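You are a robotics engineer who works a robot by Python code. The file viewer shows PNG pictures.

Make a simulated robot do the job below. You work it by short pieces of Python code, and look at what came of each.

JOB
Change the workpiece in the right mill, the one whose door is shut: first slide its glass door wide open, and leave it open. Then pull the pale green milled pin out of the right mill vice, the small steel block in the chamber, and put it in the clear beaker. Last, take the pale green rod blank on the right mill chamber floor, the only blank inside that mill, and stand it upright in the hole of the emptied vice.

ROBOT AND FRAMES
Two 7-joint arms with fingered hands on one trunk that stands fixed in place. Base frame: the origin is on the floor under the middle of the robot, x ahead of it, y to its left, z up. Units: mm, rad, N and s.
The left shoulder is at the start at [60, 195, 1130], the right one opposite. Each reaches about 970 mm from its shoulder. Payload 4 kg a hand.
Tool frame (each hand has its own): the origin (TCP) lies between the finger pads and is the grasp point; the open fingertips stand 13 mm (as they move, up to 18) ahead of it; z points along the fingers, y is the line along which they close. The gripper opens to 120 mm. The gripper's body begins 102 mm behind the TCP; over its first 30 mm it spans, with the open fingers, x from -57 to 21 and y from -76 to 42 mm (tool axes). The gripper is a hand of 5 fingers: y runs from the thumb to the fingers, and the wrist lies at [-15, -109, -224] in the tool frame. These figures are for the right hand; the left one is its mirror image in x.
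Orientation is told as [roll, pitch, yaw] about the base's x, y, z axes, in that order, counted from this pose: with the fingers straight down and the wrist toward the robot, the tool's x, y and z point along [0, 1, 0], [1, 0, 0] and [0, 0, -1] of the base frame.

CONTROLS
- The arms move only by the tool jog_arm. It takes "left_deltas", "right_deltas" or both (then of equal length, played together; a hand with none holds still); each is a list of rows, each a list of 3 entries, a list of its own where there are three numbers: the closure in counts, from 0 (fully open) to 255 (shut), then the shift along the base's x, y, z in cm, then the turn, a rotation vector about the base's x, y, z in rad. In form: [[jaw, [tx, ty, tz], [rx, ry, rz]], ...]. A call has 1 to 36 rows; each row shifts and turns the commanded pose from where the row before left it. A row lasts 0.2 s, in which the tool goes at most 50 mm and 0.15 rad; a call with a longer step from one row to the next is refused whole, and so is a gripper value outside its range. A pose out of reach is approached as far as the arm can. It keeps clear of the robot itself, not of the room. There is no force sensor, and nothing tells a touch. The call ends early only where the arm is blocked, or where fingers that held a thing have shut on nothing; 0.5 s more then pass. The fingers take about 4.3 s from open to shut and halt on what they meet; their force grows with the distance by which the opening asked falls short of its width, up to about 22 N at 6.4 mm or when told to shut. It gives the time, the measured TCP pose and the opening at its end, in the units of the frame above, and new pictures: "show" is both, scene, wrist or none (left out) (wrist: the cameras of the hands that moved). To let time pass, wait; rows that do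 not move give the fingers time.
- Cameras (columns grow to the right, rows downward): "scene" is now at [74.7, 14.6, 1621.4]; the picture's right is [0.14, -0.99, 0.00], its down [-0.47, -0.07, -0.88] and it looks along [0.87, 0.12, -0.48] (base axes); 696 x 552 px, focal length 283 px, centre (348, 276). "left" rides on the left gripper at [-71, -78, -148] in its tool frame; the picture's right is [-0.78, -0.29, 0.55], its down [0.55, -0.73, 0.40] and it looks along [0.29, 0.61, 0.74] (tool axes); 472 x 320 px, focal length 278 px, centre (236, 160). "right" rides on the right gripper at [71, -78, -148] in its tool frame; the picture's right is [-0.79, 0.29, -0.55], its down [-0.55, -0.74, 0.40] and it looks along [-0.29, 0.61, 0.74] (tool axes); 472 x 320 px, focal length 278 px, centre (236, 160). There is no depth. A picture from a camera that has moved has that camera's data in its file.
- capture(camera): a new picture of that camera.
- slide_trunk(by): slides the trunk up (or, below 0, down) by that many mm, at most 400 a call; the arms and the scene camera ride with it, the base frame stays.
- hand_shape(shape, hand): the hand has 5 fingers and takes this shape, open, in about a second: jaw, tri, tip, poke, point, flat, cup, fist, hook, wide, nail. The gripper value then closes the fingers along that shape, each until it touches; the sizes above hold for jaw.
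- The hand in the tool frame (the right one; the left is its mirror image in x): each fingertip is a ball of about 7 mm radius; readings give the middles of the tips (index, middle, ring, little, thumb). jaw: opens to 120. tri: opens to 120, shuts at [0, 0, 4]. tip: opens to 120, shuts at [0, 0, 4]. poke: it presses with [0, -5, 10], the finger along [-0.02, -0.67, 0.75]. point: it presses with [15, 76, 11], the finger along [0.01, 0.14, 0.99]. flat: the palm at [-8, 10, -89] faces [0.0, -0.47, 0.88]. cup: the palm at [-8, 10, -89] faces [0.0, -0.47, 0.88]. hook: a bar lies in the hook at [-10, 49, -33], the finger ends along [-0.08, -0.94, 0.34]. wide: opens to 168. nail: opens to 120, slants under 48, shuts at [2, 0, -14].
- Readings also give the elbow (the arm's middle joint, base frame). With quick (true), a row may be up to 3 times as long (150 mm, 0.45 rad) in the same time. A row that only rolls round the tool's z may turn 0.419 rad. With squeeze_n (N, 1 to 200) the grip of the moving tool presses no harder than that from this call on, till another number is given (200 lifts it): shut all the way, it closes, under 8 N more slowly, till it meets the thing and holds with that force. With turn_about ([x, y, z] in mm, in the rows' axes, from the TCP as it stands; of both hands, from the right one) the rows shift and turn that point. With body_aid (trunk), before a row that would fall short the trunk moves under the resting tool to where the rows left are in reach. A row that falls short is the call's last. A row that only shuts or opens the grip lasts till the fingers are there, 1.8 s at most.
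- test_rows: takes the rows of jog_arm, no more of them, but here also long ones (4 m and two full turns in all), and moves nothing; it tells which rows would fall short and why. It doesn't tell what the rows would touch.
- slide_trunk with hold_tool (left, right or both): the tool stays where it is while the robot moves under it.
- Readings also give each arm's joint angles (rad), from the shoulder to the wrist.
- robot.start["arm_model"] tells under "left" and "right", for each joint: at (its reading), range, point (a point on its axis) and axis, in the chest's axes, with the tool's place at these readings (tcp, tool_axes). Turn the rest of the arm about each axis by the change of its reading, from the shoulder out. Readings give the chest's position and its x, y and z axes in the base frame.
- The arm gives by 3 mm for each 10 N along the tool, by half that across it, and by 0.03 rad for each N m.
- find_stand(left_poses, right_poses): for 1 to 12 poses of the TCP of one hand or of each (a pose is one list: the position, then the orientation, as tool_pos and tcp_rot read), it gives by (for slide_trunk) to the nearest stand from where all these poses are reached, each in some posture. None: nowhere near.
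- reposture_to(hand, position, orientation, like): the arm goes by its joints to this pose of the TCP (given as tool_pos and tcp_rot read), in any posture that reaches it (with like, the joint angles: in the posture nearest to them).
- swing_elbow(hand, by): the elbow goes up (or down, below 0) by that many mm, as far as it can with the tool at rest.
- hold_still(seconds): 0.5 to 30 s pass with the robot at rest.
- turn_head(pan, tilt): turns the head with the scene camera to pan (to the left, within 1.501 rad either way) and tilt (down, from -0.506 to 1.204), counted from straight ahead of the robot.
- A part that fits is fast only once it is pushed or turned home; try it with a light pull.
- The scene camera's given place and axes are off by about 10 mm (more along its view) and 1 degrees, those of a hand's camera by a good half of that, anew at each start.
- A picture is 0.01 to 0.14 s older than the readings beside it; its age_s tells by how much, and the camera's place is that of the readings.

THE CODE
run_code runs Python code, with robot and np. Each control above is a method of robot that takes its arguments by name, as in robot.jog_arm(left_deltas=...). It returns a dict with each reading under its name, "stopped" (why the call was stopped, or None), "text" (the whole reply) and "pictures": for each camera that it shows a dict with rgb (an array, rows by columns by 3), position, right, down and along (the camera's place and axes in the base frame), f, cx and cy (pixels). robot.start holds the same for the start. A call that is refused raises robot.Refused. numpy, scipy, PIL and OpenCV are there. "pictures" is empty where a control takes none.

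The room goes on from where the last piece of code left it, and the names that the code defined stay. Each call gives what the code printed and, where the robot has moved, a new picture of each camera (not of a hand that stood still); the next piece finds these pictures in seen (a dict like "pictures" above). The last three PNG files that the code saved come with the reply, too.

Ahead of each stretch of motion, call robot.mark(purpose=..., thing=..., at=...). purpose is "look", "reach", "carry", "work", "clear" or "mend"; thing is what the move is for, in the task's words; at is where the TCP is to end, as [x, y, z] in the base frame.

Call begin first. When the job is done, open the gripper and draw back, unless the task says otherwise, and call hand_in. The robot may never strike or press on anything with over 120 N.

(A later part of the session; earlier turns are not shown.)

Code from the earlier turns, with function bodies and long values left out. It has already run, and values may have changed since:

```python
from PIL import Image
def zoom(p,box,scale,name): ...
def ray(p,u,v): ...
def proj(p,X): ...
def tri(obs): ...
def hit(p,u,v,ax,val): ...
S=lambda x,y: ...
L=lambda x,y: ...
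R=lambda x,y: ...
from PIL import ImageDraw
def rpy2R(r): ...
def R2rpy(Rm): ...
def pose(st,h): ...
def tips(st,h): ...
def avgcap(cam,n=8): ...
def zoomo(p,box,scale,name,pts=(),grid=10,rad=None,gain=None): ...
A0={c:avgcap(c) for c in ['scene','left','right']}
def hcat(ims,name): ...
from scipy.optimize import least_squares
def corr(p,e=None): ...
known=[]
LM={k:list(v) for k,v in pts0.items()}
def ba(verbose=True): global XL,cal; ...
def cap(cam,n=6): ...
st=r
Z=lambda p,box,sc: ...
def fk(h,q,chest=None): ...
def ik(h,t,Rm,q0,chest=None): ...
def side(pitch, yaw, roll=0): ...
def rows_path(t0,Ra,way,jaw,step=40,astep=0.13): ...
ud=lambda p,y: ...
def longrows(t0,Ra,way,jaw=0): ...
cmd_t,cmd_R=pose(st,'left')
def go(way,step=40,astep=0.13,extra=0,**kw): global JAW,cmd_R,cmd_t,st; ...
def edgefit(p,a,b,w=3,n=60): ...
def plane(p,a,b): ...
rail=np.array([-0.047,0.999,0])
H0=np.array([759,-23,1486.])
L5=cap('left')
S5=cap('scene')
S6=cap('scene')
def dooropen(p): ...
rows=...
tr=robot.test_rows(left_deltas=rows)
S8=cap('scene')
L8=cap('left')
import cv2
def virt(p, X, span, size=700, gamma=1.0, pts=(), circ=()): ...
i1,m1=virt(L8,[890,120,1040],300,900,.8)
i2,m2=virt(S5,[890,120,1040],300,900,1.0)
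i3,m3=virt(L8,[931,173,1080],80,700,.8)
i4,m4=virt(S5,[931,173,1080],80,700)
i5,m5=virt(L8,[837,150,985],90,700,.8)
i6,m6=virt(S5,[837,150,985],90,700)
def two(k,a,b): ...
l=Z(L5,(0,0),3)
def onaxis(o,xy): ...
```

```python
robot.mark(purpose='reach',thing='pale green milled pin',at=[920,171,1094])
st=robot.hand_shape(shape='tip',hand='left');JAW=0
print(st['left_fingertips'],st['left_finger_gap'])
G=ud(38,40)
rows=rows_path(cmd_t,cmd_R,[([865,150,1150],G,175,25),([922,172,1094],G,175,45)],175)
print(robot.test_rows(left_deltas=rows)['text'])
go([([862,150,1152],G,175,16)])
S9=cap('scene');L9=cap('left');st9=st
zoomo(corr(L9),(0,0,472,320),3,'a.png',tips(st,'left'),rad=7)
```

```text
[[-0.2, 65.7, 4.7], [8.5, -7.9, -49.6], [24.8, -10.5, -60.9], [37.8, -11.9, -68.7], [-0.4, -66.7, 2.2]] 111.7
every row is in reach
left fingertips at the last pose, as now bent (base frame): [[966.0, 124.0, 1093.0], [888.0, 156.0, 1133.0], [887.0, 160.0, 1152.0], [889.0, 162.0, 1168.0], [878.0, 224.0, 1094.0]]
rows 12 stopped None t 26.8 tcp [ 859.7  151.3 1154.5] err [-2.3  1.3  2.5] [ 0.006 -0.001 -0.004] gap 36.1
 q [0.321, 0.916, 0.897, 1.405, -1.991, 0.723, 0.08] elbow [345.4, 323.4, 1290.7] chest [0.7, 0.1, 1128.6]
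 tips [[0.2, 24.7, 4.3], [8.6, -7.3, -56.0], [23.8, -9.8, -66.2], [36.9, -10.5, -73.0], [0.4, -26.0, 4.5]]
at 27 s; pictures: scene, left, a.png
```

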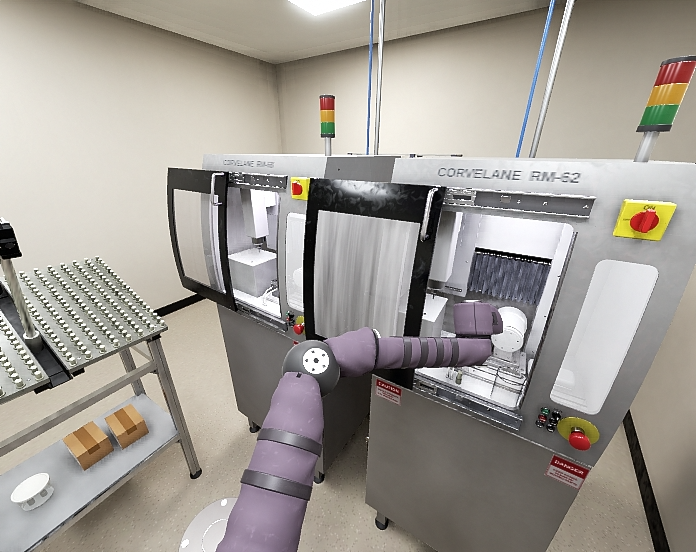

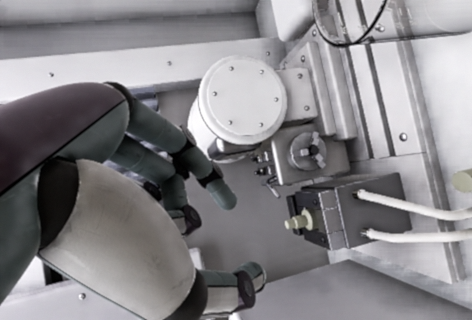

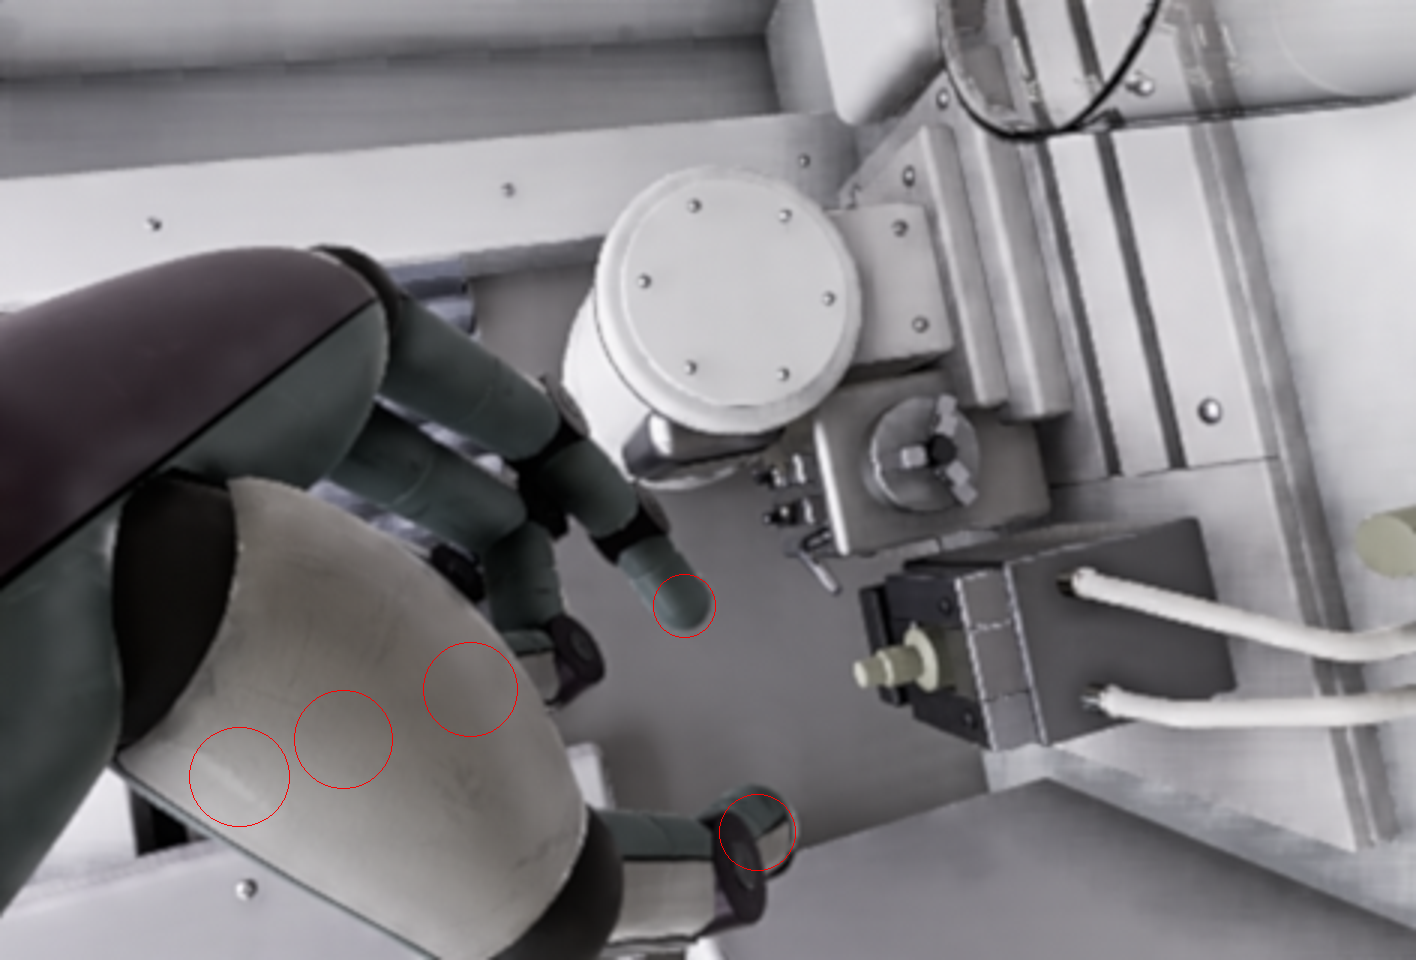

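```python
l=Z(L9,(0,0),3);l8=Z(L8,(0,0),3);l5=Z(L5,(0,0),3)
for k,xy in {'r1':(690,368),'r2':(644,281),'r3':(694,206),'r4':(785,215),'r5':(828,299),'r6':(783,374),'s1':(920,324),'s2':(899,228),'tscrew':(1210,411),'viceBR':(1197,517),'blankTop':(1386,545)}.items(): LM[k].append(l(*xy))
LM['w1']=[l(153,224),l8(481,286),l5(962,323)];LM['w2']=[l(508,190),l8(703,259),l5(1157,227)]
LM['w3']=[l(246,888),l8(561,713)]
LM['s3']=[l(909,176),l8(985,259)];LM['s4']=[l(942,99),l8(1007,210)]
LM['viceBL']=[l(1237,692)]
i1,m9=virt(L9,[920,172,1075],70,800,.7);i2,m8=virt(L8,[920,172,1075],70,800,.7)
hcat([i1,i2],'a.png')
i1,mL=virt(A0['left'],[920,172,1075],100,600,1.5);i2,mR=virt(A0['right'],[920,172,1075],100,600,1.5)
R9=cap('right',10);i3,mR9=virt(R9,[850,60,1020],300,600,1.)
hcat([i1,i2,i3],'b.png')
zoom(R9,(0,0,472,320),3,'c.png')
```

```text
at 27 s; pictures: a.png, b.png, c.png
```

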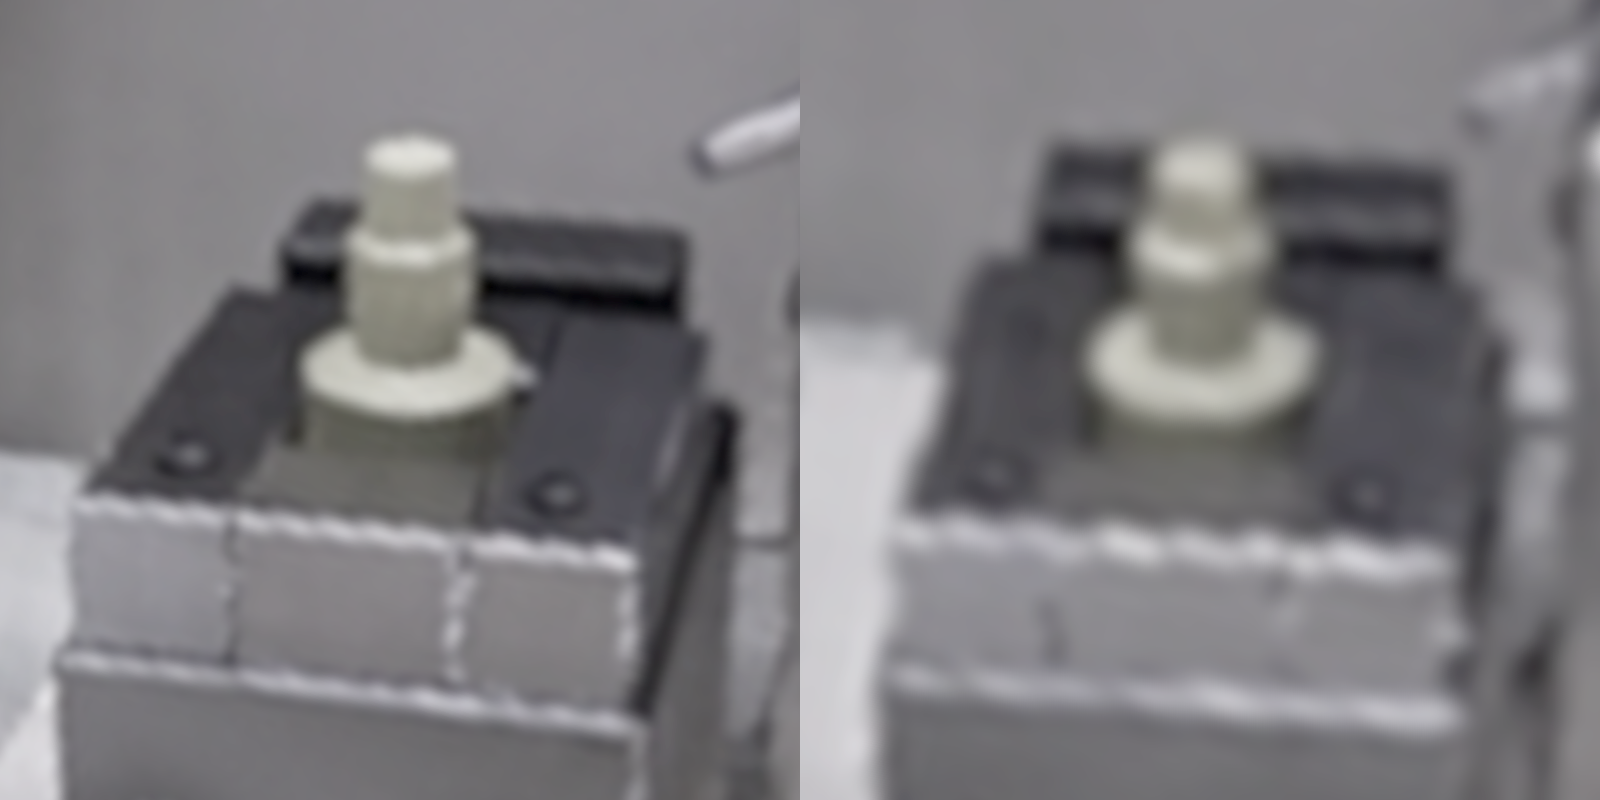

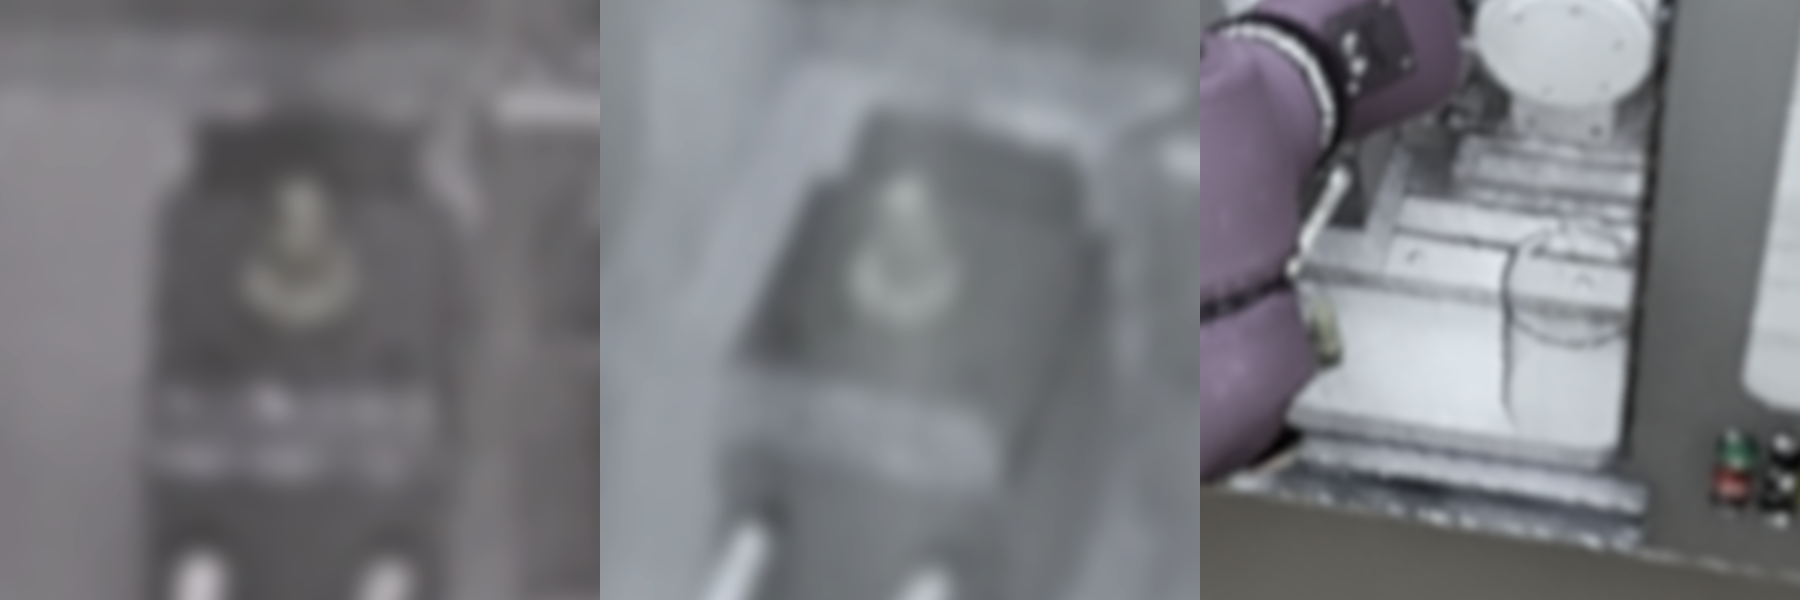

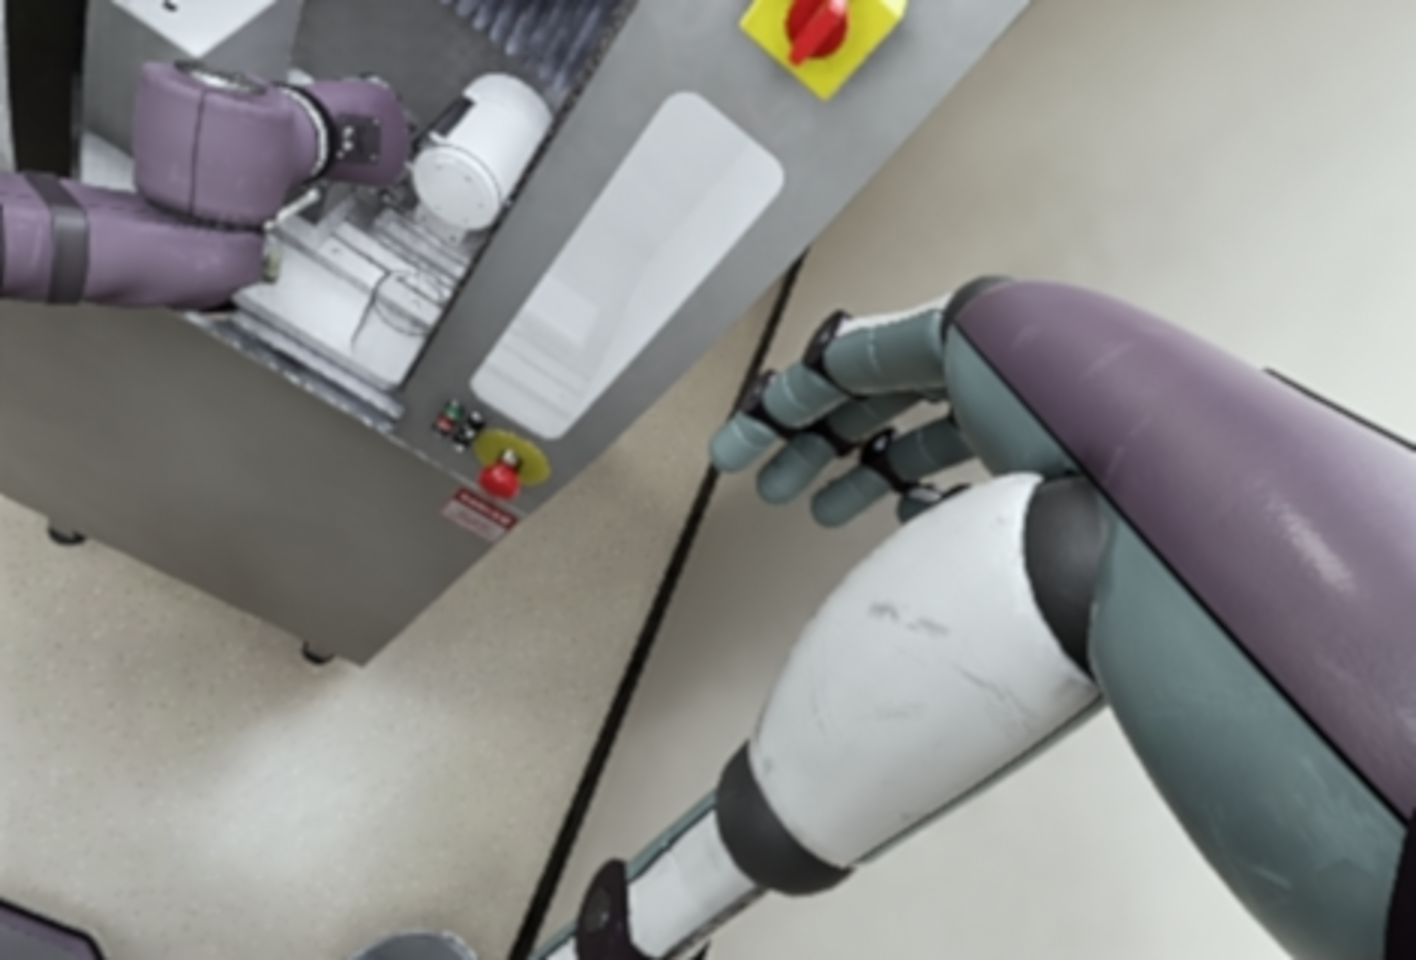

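```python
LM['collar']=[m9(408,371),m8(1203-800,362),m4(1047-700,412),mL(298,278),mR(905-600,276)]
LM['pinTop']=[m9(411,156),m8(1200-800,168)]
LM['vsL']=[m9(188,455),m8(997-800,476)];LM['vsR']=[m9(557,492),m8(1364-800,495)]
LM['vjL']=[m9(235,514)];LM['vjR']=[m9(464,542),m8(1288-800,553)]
T9=tips(st9,'left');known.append((L9,682/3,603/3,T9[0],1.5))
ba()
print('pintop',onaxis(m9(411,156),XL['collar']),'ring',onaxis(m9(410,241),XL['collar']))
zv=(XL['vsL'][2]+XL['vsR'][2])/2
c9=corr(L9)
for n,xy in {'FL':(78,500),'FR':(635,558),'jL':(235,514),'jR':(464,542),'holeFL':(282,443),'holeFR':(497,465),'BL':(230,290),'BR':(703,332)}.items(): print(n,hit(c9,*m9(*xy)[1:],2,zv))
```

```text
scene [ 6.7 -4.9  1.6] [-0.71  0.49 -0.47]
left [ 2.6 -1.3  7.5] [ 0.78  0.2  -0.42]
right [  1.7  -1.3 -12.7] [ 0.09  0.05 -0.29]
estop [ 746.1 -141.9 1024.4] [3.8 1.5 4.2] [[-0.1, 0.0], [0.0, 0.1], [0.1, 0.1], [-0.0, -0.1]]
doorBR [749.3 -42.8 956.2] [4.1 1.2 5.1] [[-0.6, -0.3], [0.1, -0.5], [0.1, 0.4], [-0.3, 0.2]]
winBR [ 733.6    0.4 1042.7] [3.9 0.9 4.4] [[-0.2, -0.3], [0.5, 0.2], [0.2, -0.9], [-0.0, 0.5]]
winBL [ 722.7  325.1 1035.4] [5.7 2.7 6.2] [[-0.1, -0.2], [0.1, -0.1], [-0.1, 0.2]]
doorBL [748.7 385.7 931.9] [7.1 4.1 8.8] [[0.1, -0.6], [0.3, -0.2], [-0.8, 0.4]]
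winTL [ 768.5  327.5 1468.1] [6.2 2.8 2.3] [[0.4, -0.0], [-0.4, 0.5], [0.4, 0.0]]
handleB [ 744.9  -21.3 1441.9] [2.2 0.8 1.2] [[-0.7, 0.2], [-0.4, 1.2], [0.2, 1.2], [0.1, -0.3]]
blankB [829.8 147.5 974.2] [4.6 1.  5.2] [[-0.4, -0.1], [-0.3, 0.0], [-0.0, 0.1], [0.1, 1.0], [-0.0, 0.3]]
swBR [ 825.  -142.1 1486.8] [1.3 0.9 0.7] [[-0.4, 0.1], [0.1, 0.7], [-0.1, -0.2], [-0.1, -0.2], [-0.1, 0.3]]
swBL [ 821.6  -73.5 1487.5] [1.2 0.8 0.6] [[-0.2, -0.6], [-0.2, -0.6], [-0.2, -0.0], [-0.6, -0.1], [-0.5, 0.1], [1.0, -0.7]]
boxhole [ 875.6  294.3 1151.7] [3.2 1.7 2. ] [[0.4, -0.5], [-0.2, 0.3], [-0.3, 0.1], [0.0, -0.1], [0.1, -0.1]]
boxcorner [ 857.9  257.  1142.6] [3.4 1.5 2.2] [[-0.2, 0.4], [-0.1, 0.8], [0.0, 0.2], [-0.2, -0.2], [-0.3, -0.2]]
dangerTL [ 781.9 -120.3  913. ] [4.7 1.6 5.6] [[0.6, -0.3], [-0.0, 1.2], [0.1, -0.5], [0.1, 0.0]]
dangerBR [ 795.9 -198.   818.7] [5.6 2.7 8.1] [[0.1, 0.1], [-0.2, -0.5], [-0.4, 0.2]]
rotary [ 960.9   50.  1097.1] [6.4 1.2 3.8] [[0.7, 0.5], [-0.0, 0.2], [-0.2, 0.2]]
swTL [ 837.8  -72.2 1552.7] [1.4 0.9 0.7] [[0.6, -0.0], [0.2, -1.5], [-0.9, -0.9], [-0.4, -0.5], [0.5, -0.2]]
swTR [ 825.  -141.6 1553.9] [3.1 1.4 0.7] [[0.1, -0.1], [-0.1, -0.1], [0.0, -0.1]]
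winTR [ 775.9    4.3 1471.2] [2.2 0.7 0.6] [[-0.6, 0.0], [-0.1, 0.0], [-0.1, 0.2], [0.2, 0.0]]
handleT [ 770.   -18.9 1550.5] [3.4 1.  0.8] [[-0.4, 0.8], [0.1, 0.6], [0.5, 0.5]]
r1 [ 942.8   73.4 1125. ] [1.8 0.6 0.9] [[-0.3, -0.2], [0.1, -0.2], [0.5, 0.0], [-0.1, -0.1]]
r2 [ 943.8   45.  1133.9] [1.8 0.7 0.9] [[-0.3, -0.3], [0.2, 0.2], [0.6, 0.1], [-0.2, 0.0]]
r3 [ 945.2   23.2 1113.6] [2.  0.8 1.1] [[0.2, 0.0], [-0.2, -0.0], [0.2, 0.3], [-0.2, -0.3]]
r4 [ 941.7   30.7 1085.8] [4.3 1.3 2. ] [[0.1, -0.2], [0.0, 0.1], [-0.1, 0.1]]
r5 [ 945.3   58.2 1075.1] [5.6 1.1 2.8] [[-0.0, -0.4], [-0.2, 0.0], [-0.0, 0.2]]
r6 [ 943.7   79.9 1095.5] [5.5 0.8 2.4] [[0.2, -0.3], [0.2, -0.2], [-0.1, 0.2]]
s1 [ 956.4   69.1 1038.4] [8.3 1.2 4.9] [[0.1, -0.2], [0.0, 0.2], [-0.1, 0.2]]
s2 [ 956.5   34.9 1039.2] [5.8 1.5 3.5] [[0.0, 0.1], [0.1, -0.0], [-0.0, -0.0]]
tscrew [884.6 115.4 997.5] [10.4  0.8 10. ] [[0.2, -0.7], [0.0, -0.1], [-0.1, 0.3]]
viceBR [900.9 145.8 993.1] [10.9  1.9 10. ] [[0.5, -0.4], [-0.0, 0.1], [-0.3, 0.2]]
collar [ 923.9  172.5 1076.2] [3.2 0.9 1.8] [[-0.1, -0.0], [0.1, -0.0], [0.1, -0.2], [-0.1, 0.2], [0.0, 0.1]]
pinTop [ 923.4  172.3 1096.5] [5.5 1.5 2.5] [[0.1, 0.1], [-0.2, -0.2]]
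blankTop [ 828.7  146.8 1016.6] [3.4 1.  3.9] [[0.2, -0.4], [0.0, 0.1], [-0.1, 0.2]]
nutL [832.1 182.8 980.5] [ 9.4  2.5 10.5] [[0.0, -0.2], [-0.3, -0.2]]
nutR [835.8 170.9 977.2] [ 9.5  2.2 10.6] [[0.0, -0.1], [-0.3, -0.2]]
boxback [1032.3  263.9 1148.2] [5.8 1.9 2.6] [[-0.0, 0.1], [0.3, 0.3], [-0.2, -0.0]]
w1 [1063.6  -32.9 1300.6] [2.3 1.2 0.8] [[-0.2, -0.1], [0.1, -0.2], [0.5, 0.4]]
w2 [1061.7  -31.6 1161.4] [2.8 1.3 1. ] [[-0.2, -0.1], [0.2, -0.2], [0.3, 0.2]]
w3 [1034.   222.5 1302. ] [3.2 1.3 1.1] [[-0.1, -0.1], [0.1, 0.2]]
s3 [ 963.6   15.  1027.8] [8.3 2.7 5.1] [[-0.1, 0.1], [0.2, -0.1]]
s4 [ 957.3   -8.8 1013. ] [7.  2.9 4.7] [[0.0, -0.0], [-0.0, 0.0]]
vsL [ 907.3  187.4 1073.6] [5.3 1.9 3. ] [[0.1, 0.1], [-0.2, -0.1]]
vsR [ 911.1  156.  1072.6] [7.1 1.6 4. ] [[0.1, 0.1], [-0.2, -0.1]]
vjR [ 901.2  161.4 1072.2] [6.5 1.6 3.8] [[-0.0, -0.0], [0.0, 0.0]]
[[1.2, 0.5], [0.8, 0.5], [1.2, 0.8], [0.5, 0.8], [-2.5, 1.9], [-0.7, -0.1], [-0.7, -1.5], [0.8, -1.2], [-0.0, -1.1], [1.7, -2.2], [3.7, 1.4], [2.7, 3.2], [2.3, 1.7], [-0.6, -0.6], [-0.6, 0.4], [1.5, 0.5], [-0.5, -1.3], [-1.6, -2.0], [0.1, -1.4], [1.0, 0.7]]
pintop [ 923.93   172.314 1096.396] ring [ 923.908  172.393 1088.547]
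FL [ 897.953  193.745 1073.11 ]
FR [ 900.635  147.09  1073.11 ]
jL [ 899.128  180.363 1073.11 ]
jR [ 899.533  160.953 1073.11 ]
holeFL [ 912.862  180.765 1073.11 ]
holeFR [ 913.804  161.829 1073.11 ]
BL [ 943.583  196.059 1073.11 ]
BR [ 946.174  150.153 1073.11 ]
at 27 s; pictures: none, as the robot has not moved
```

```python
robot.mark(purpose='reach',thing='pale green milled pin',at=[922,171,1089])
go([([899,151,1117],G,185,18),([923.5,169.4,1087.5],G,185,11)])
L10=cap('left');st10=st
t,Rm=pose(st,'left');T10=tips(st,'left');print('mid',(T10[0]+T10[4])/2)
i1,m10=virt(L10,[922,172,1082],80,900,.7,pts=[XL['collar'],XL['pinTop'],XL['vsL'],XL['vsR'],(T10[0]+T10[4])/2],circ=[(T10[0],7,[0,0,0]),(T10[4],7,[0,0,0])]);i1.save('a.png')
zoom(L10,(0,0,472,320),3,'b.png')
```

```text
rows 7 stopped None t 28.8 tcp [ 920.7  169.  1090.4] err [-2.8 -0.4  2.9] [ 0.004 -0.001 -0.008] gap 31.2
 q [0.251, 1.107, 0.808, 1.126, -1.991, 0.602, -0.028] elbow [381.8, 289.9, 1238.9] chest [0.5, -0.0, 1128.6]
 tips [[-0.2, 22.9, 4.5], [8.6, -7.3, -56.0], [23.8, -9.8, -66.2], [36.9, -10.5, -73.0], [0.0, -23.8, 3.6]]
mid [ 922.831  171.348 1087.839]
at 29 s; pictures: scene, left, a.png, b.png
```

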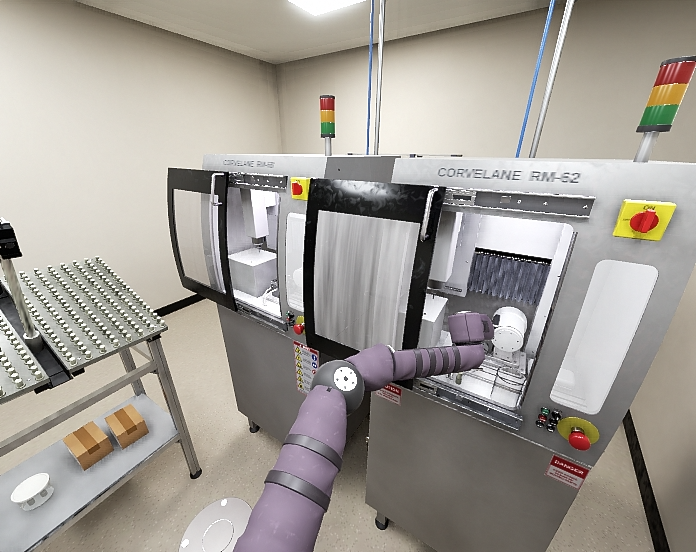

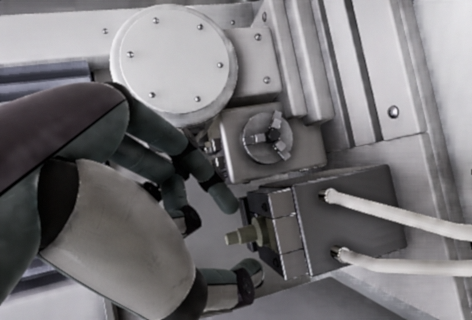

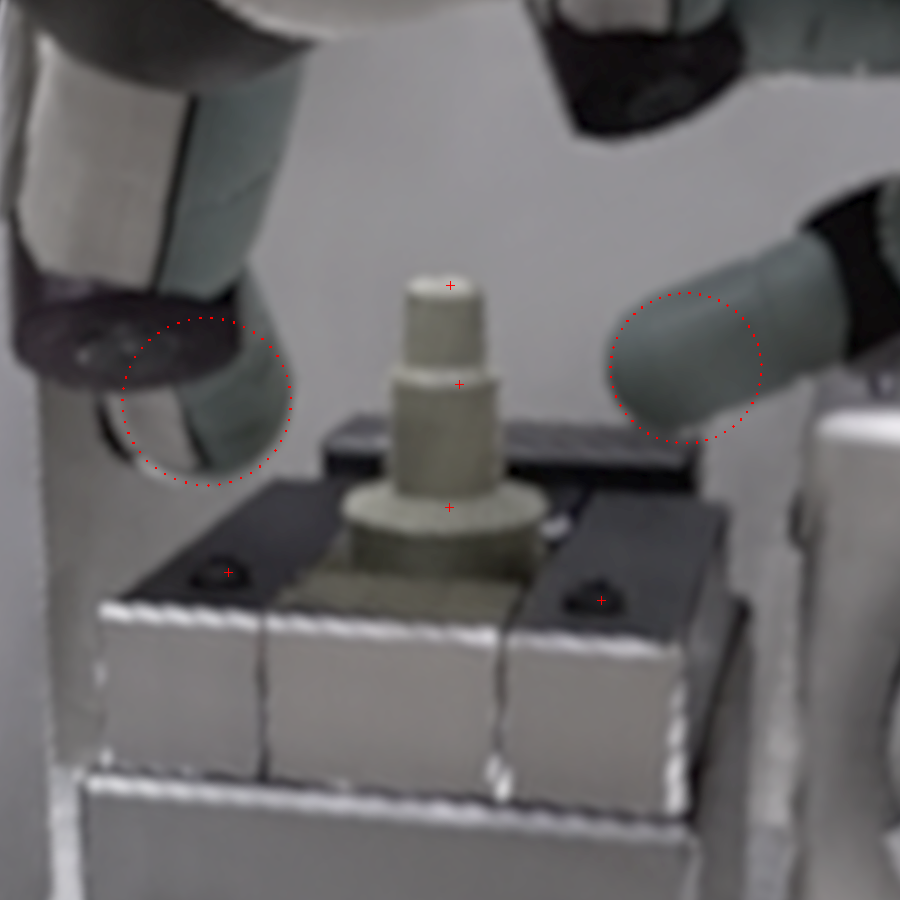

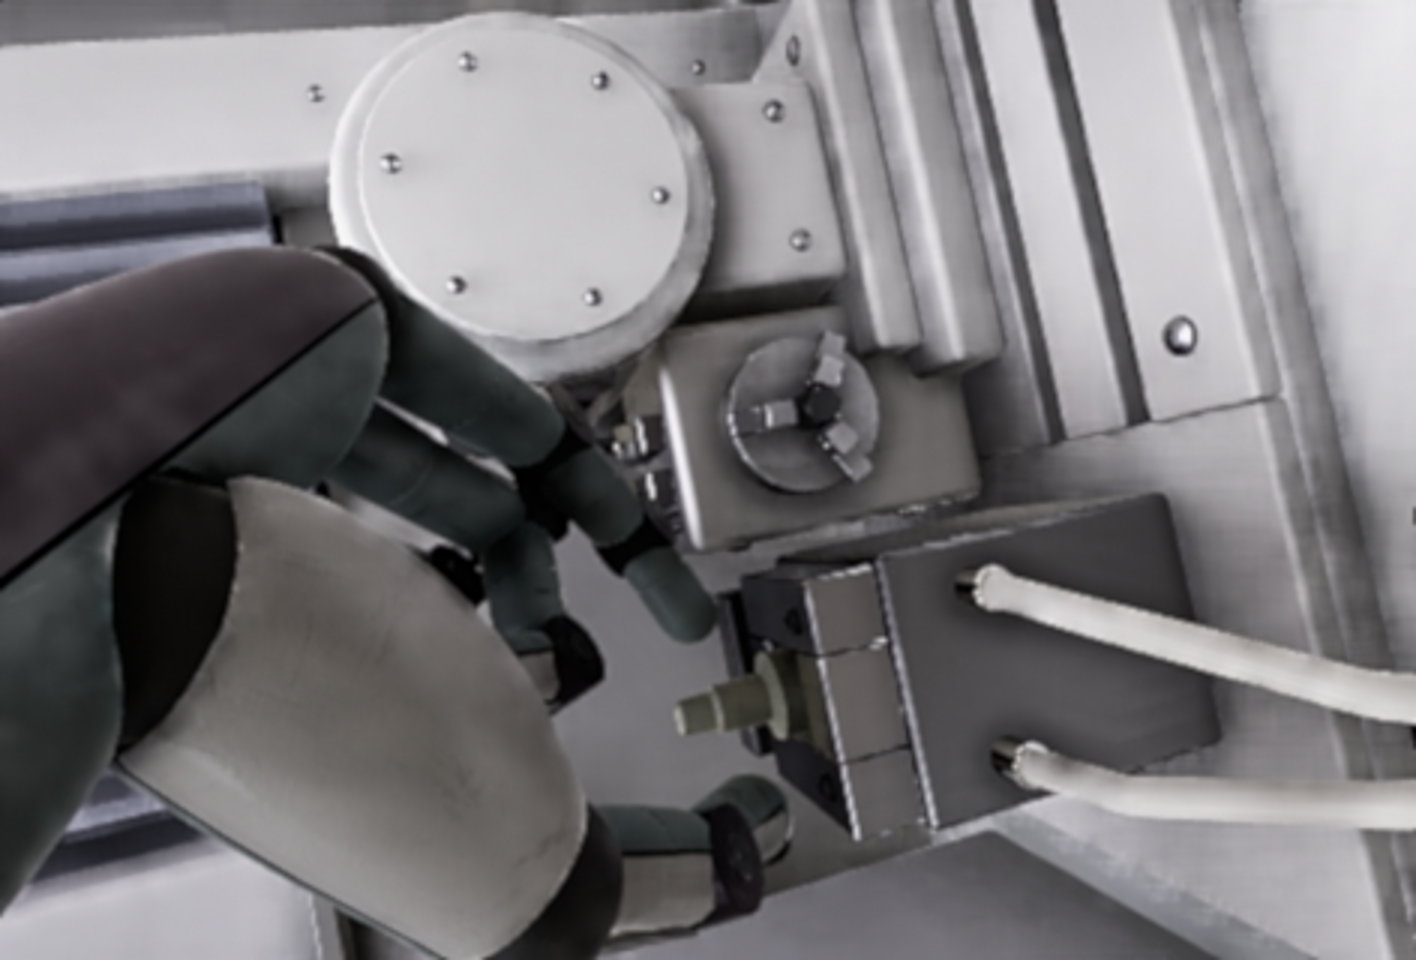

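```python
l=Z(L10,(0,0),3)
for k,xy in {'r1':(456,285),'r2':(390,163),'r3':(467,62),'r4':(600,80),'r5':(660,195),'r6':(592,297),'s1':(799,239),'s2':(773,111),'tscrew':(1180,335),'viceBR':(1167,493),'w2':(316,93),'s3':(793,50)}.items(): LM[k].append(l(*xy))
LM['collar'].append(m10(446,506));LM['pinTop'].append(m10(444,286));LM['vsL'].append(m10(221,573));LM['vsR'].append(m10(594,599));LM['vjL'].append(m10(265,620));LM['vjR'].append(m10(503,636))
LM['w4']=[l(698,67),Z(L9,(0,0),3)(804,161)]
known.append(m10(681,359)+(T10[0],1.5))
ba(False)
for k in ['collar','pinTop','vsL','vsR','vjL','vjR','blankTop','blankB','tscrew']: print(k,XL[k].round(1),[np.round(proj(corr(p),XL[k])-[u,v],1).tolist() for p,u,v in LM[k]])
# beaker rim fit
l8=Z(L8,(0,0),3);l9=Z(L9,(0,0),3)
rim=[l8(1026,170),l8(1040,118),l8(1095,88),l8(1135,112),l8(1150,170),l8(1135,235),l8(1080,269),l8(1037,235),l9(945,50),l9(975,112),l9(1035,137),l9(1100,100),l9(1150,25),
     m2(1553-900,500),m2(1600-900,550),m2(1670-900,566),m2(1740-900,548),mR9(1507-1200,285),mR9(1535-1200,332),mR9(1585-1200,346)]
def f(x): return [np.linalg.norm(hit(corr(p),u,v,2,x[2])[:2]-x[:2])-x[3] for p,u,v in rim]
o=least_squares(f,[830,15,1070,38]);BK=o.x;print('beaker',BK,o.fun.round(1))
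# opening's right edge
print([hit(corr(S5),u,v,0,x).round() for u,v,x in[(548,324,765),(532,380,768),(521,405,775)]])
def planeof(a,b):
    o,d1=ray(corr(a[0]),*a[1:]);_,d2=ray(corr(b[0]),*b[1:]);return o,np.cross(d1,d2)
o_,n_=planeof(l8(900,45),l8(1250,28))
zc=Z(S5,(420,290),8)
for xy in [(905,590),(790,920)]:
    a,d=ray(corr(S5),*zc(*xy)[1:]);print('edge',a+d*((o_-a)@n_)/(d@n_))
```

```text
scene [ 6.8 -5.2  1.5] [-0.75  0.48 -0.47]
left [ 2.7 -1.7  7.4] [ 0.7   0.24 -0.39]
right [  1.8  -1.5 -13.3] [ 0.03  0.02 -0.29]
collar [ 922.6  172.4 1076.4] [[0.0, 0.2], [0.2, -0.2], [0.1, -0.2], [-0.3, 0.1], [0.0, 0.1], [-0.0, -0.1]]
pinTop [ 923.1  172.6 1096.3] [[0.2, 0.5], [-0.3, -0.2], [-0.1, -0.2]]
vsL [ 906.7  187.7 1073.5] [[0.3, 0.5], [-0.2, -0.1], [-0.1, -0.3]]
vsR [ 910.6  156.3 1072.5] [[0.2, 0.5], [-0.2, -0.1], [-0.0, -0.3]]
vjL [ 901.3  181.7 1071.5] [[0.2, 0.6], [-0.1, -0.4]]
vjR [ 901.1  161.7 1071.9] [[0.1, 0.4], [-0.0, 0.1], [-0.1, -0.3]]
blankTop [ 829.4  147.  1015.3] [[0.2, -0.6], [-0.0, 0.1], [-0.1, 0.3]]
blankB [828.5 147.5 974.9] [[-0.3, -0.2], [-0.3, -0.1], [-0.1, 0.1], [-0.1, 0.9], [-0.0, 0.2]]
tscrew [888.8 115.7 992.6] [[0.4, -0.8], [-0.0, 0.1], [0.2, 0.3], [-0.3, 0.0]]
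beaker [ 829.653   19.029 1069.577   34.771] [-0.1  1.  -2.3 -0.4  1.   2.2 -0.1 -1.   1.4  0.4  0.1  0.4  0.5 -1.3
 -1.2 -0.5 -1.2 -2.4  0.6  2.8]
[array([ 765.,  -15., 1287.]), array([ 768.,  -22., 1125.]), array([ 775.,  -18., 1032.])]
edge [ 783.667  -14.881 1161.272]
edge [ 789.273  -15.1   1017.373]
at 29 s; pictures: none, as the robot has not moved
```

```python
robot.mark(purpose='reach',thing='pale green milled pin',at=[921,170,1088])
go([(cmd_t+[0.2,1.1,-2.5],G,215,1.5),(cmd_t+[0.2,1.1,-2.5],G,255)],squeeze_n=12)
L11=cap('left');st11=st
T11=tips(st,'left');print('mid',(T11[0]+T11[4])/2)
i1,m11=virt(L11,[922,172,1082],80,900,.7,pts=[XL['collar'],XL['pinTop'],XL['vsL'],XL['vsR'],(T11[0]+T11[4])/2],circ=[(T11[0],7,[0,0,0]),(T11[4],7,[0,0,0])]);i1.save('a.png')
```

```text
rows 3 stopped None t 30.9 tcp [ 922.1  170.8 1087.7] err [-1.6  0.3  2.7] [ 0.004 -0.004 -0.007] gap 2.7
 q [0.255, 1.108, 0.806, 1.124, -1.997, 0.599, -0.024] elbow [381.2, 294.2, 1237.5] chest [0.9, 0.2, 1128.6]
 tips [[-0.2, 8.3, 4.5], [7.7, -6.5, -66.4], [23.6, -8.0, -74.4], [37.0, -8.9, -81.1], [-0.6, -9.7, 4.5]]
mid [ 924.208  173.455 1084.633]
at 31 s; pictures: scene, left, a.png
```

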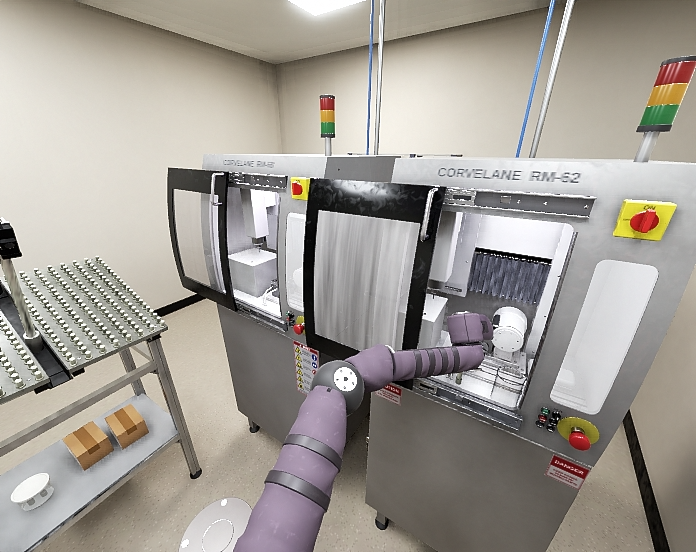

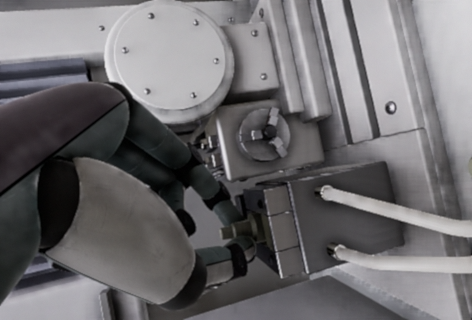

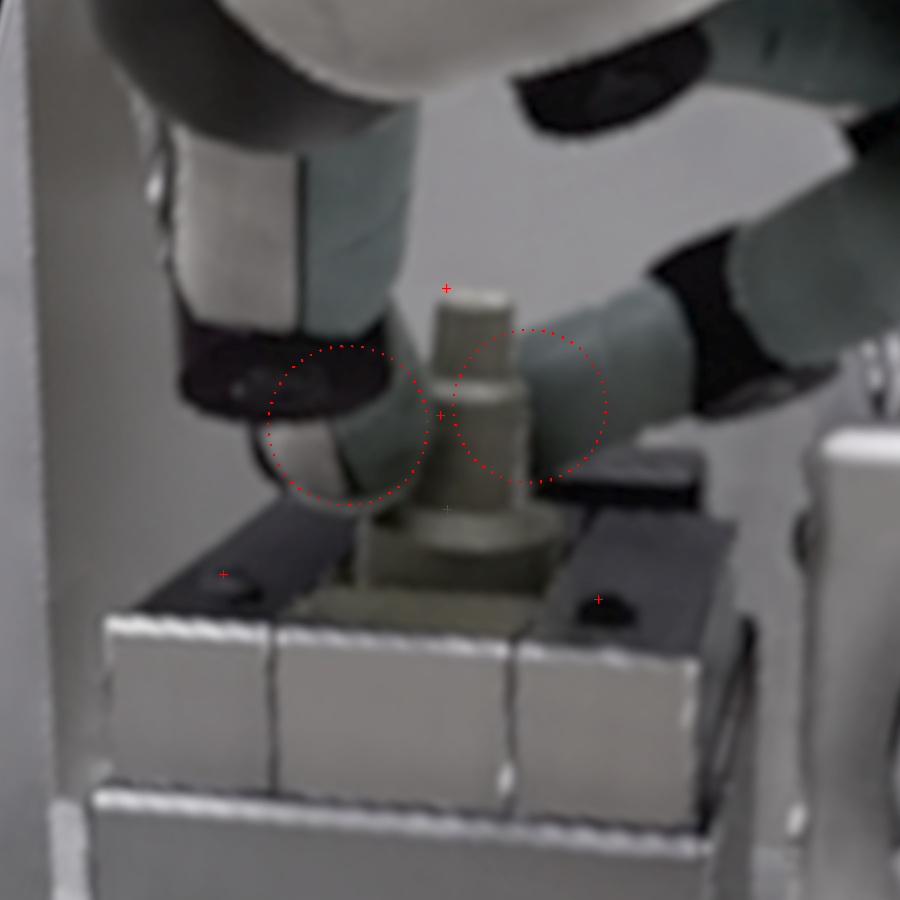

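```python
robot.mark(purpose='mend',thing='pale green milled pin',at=[916,169,1088])
c0=cmd_t.copy()
go([(c0,G,215),(c0+[-5.3,-1.2,0],G,215,3),(c0+[-5.3,-1.2,0],G,255)],squeeze_n=12)
if st['stopped']: print('stopped')
L12=cap('left');st12=st
def look(p,stx,X,span=80,name='a.png',pts=(),circ=(),gamma=.7):
    T=tips(stx,'left');mid=(T[0]+T[4])/2;print('mid',mid)
    im,m=virt(p,X,span,900,gamma,pts=list(pts)+[mid],circ=[(T[0],7,[0,0,0]),(T[4],7,[0,0,0])]+list(circ));im.save(name);return m
m12=look(L12,st,[922,172,1082],pts=[XL['collar'],XL['pinTop'],XL['vsL'],XL['vsR']])
```

```text
rows 4 stopped None t 34.1 tcp [ 916.6  170.1 1086.9] err [-1.8  0.8  1.9] [ 0.003 -0.002 -0.007] gap 5.9
 q [0.278, 1.108, 0.834, 1.159, -2.035, 0.616, -0.002] elbow [383.0, 298.7, 1234.1] chest [1.0, 0.1, 1128.8]
 tips [[-0.2, 9.1, 4.7], [7.7, -7.5, -63.9], [24.3, -8.6, -74.3], [37.1, -8.7, -80.1], [0.5, -9.4, 2.4]]
mid [ 918.736  172.063 1084.843]
at 34 s; pictures: scene, left, a.png
```

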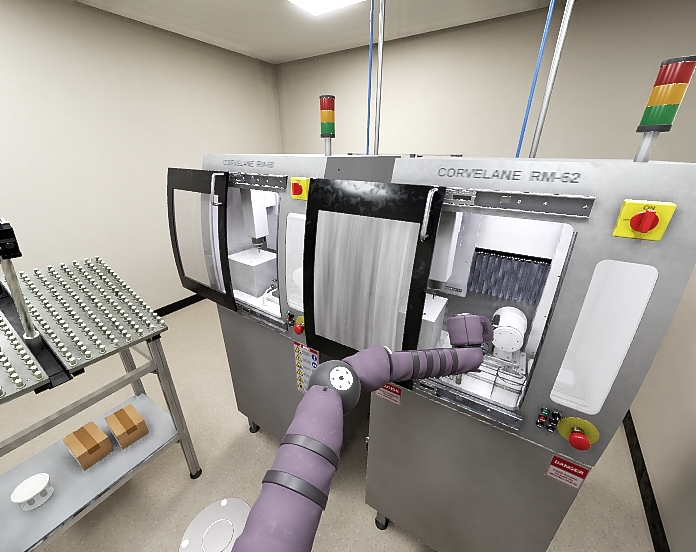

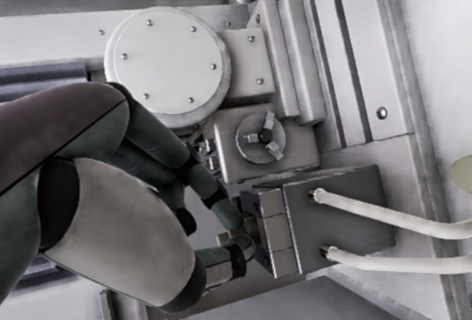

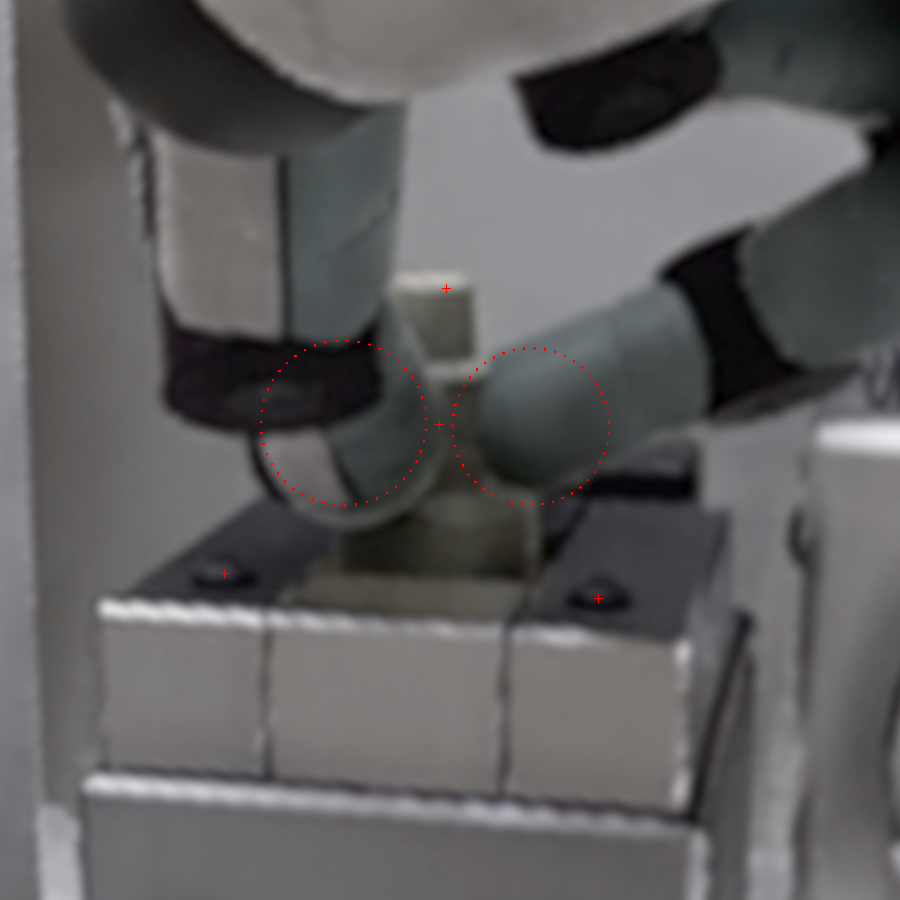

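```python
ims=[]
for p,sx in [(L10,st10),(L11,st11),(L12,st12)]:
    t,Rm=pose(sx,'left');X=t+Rm@[0,0,4]
    im,_=virt(p,X,50,600,.55,pts=[X]);ims.append(im)
hcat(ims,'a.png')
L12b=cap('left');print(np.abs(L12b['rgb'].astype(int)-L12['rgb']).mean())
R12=cap('right',10);S12=cap('scene')
hcat([virt(R12,[920,172,1085],250,700)[0],virt(S12,[920,172,1085],250,700)[0]],'b.png')
```

```text
3.0758033192090397
at 34 s; pictures: a.png, b.png
```

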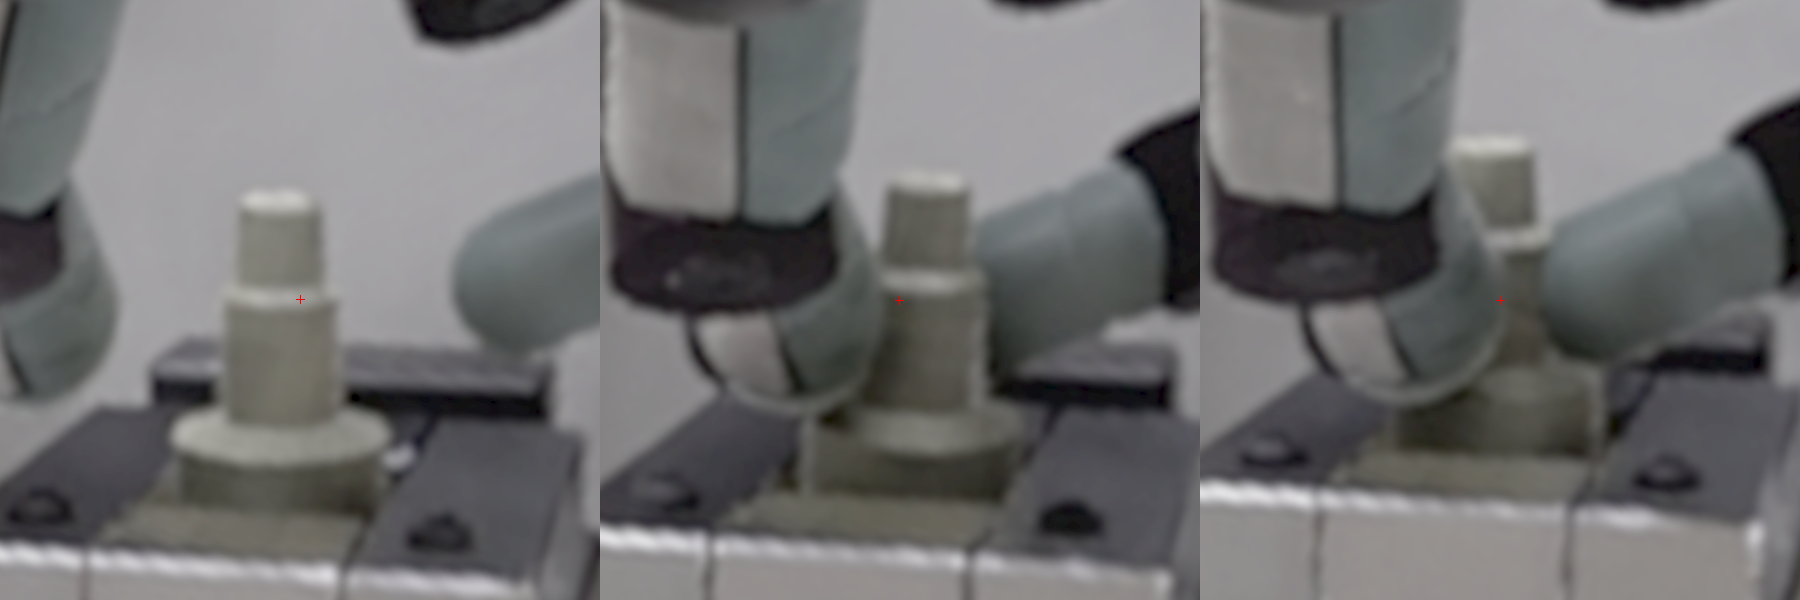

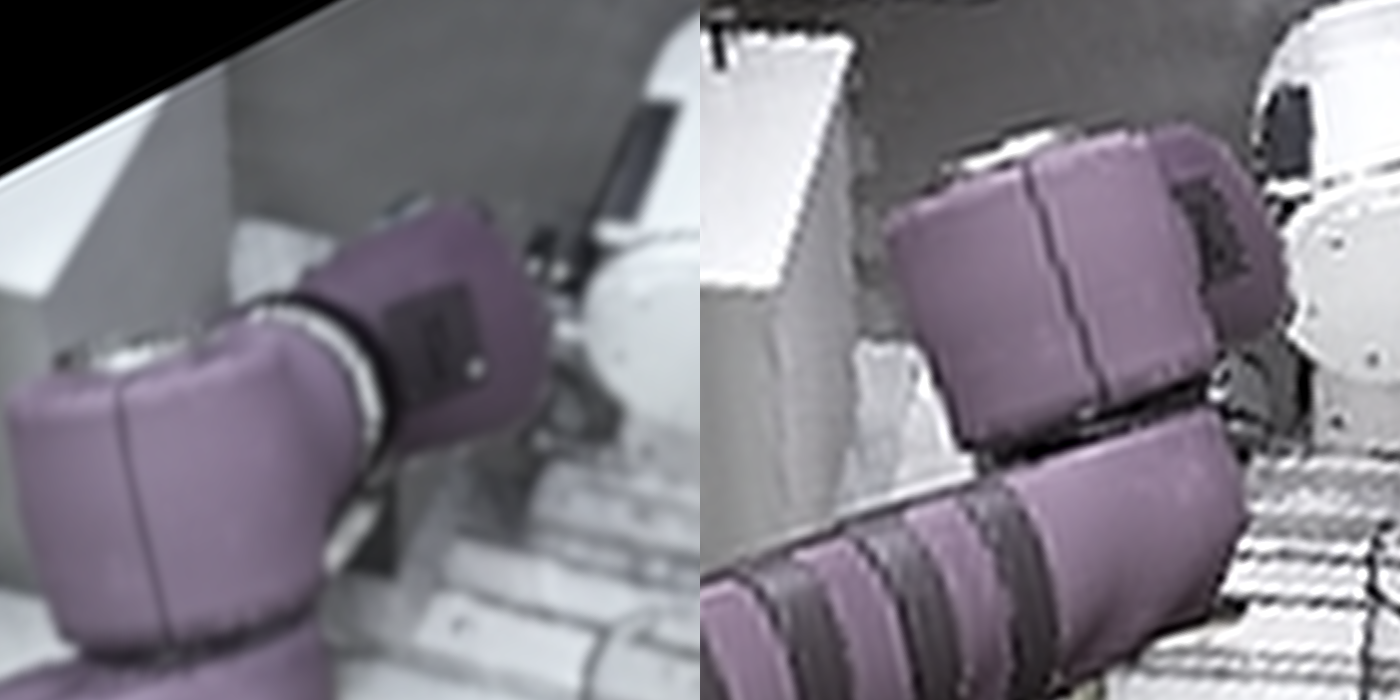

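```python
robot.mark(purpose='work',thing='pale green milled pin',at=[916,169,1122])
go([(cmd_t+[-0.8,-0.8,5.5],G,255,2.8)])
L13=cap('left');st13=st
ims=[]
for p,sx in [(L12,st12),(L13,st13)]:
    t,Rm=pose(sx,'left');X=t+Rm@[0,0,4]
    im,_=virt(p,X,50,700,.55,pts=[X]);ims.append(im)
hcat(ims,'a.png')
```

```text
rows 3 stopped None t 35.2 tcp [ 914.9  168.7 1091.3] err [-2.7  0.2  0.8] [ 0.003 -0.002 -0.007] gap 5.7
 q [0.272, 1.1, 0.836, 1.161, -2.023, 0.621, -0.01] elbow [381.7, 298.9, 1237.0] chest [1.1, 0.1, 1128.8]
 tips [[-0.2, 9.1, 4.7], [8.2, -5.4, -70.1], [24.7, -5.9, -77.9], [37.7, -7.3, -84.5], [0.5, -9.4, 2.4]]
at 35 s; pictures: scene, left, a.png
```

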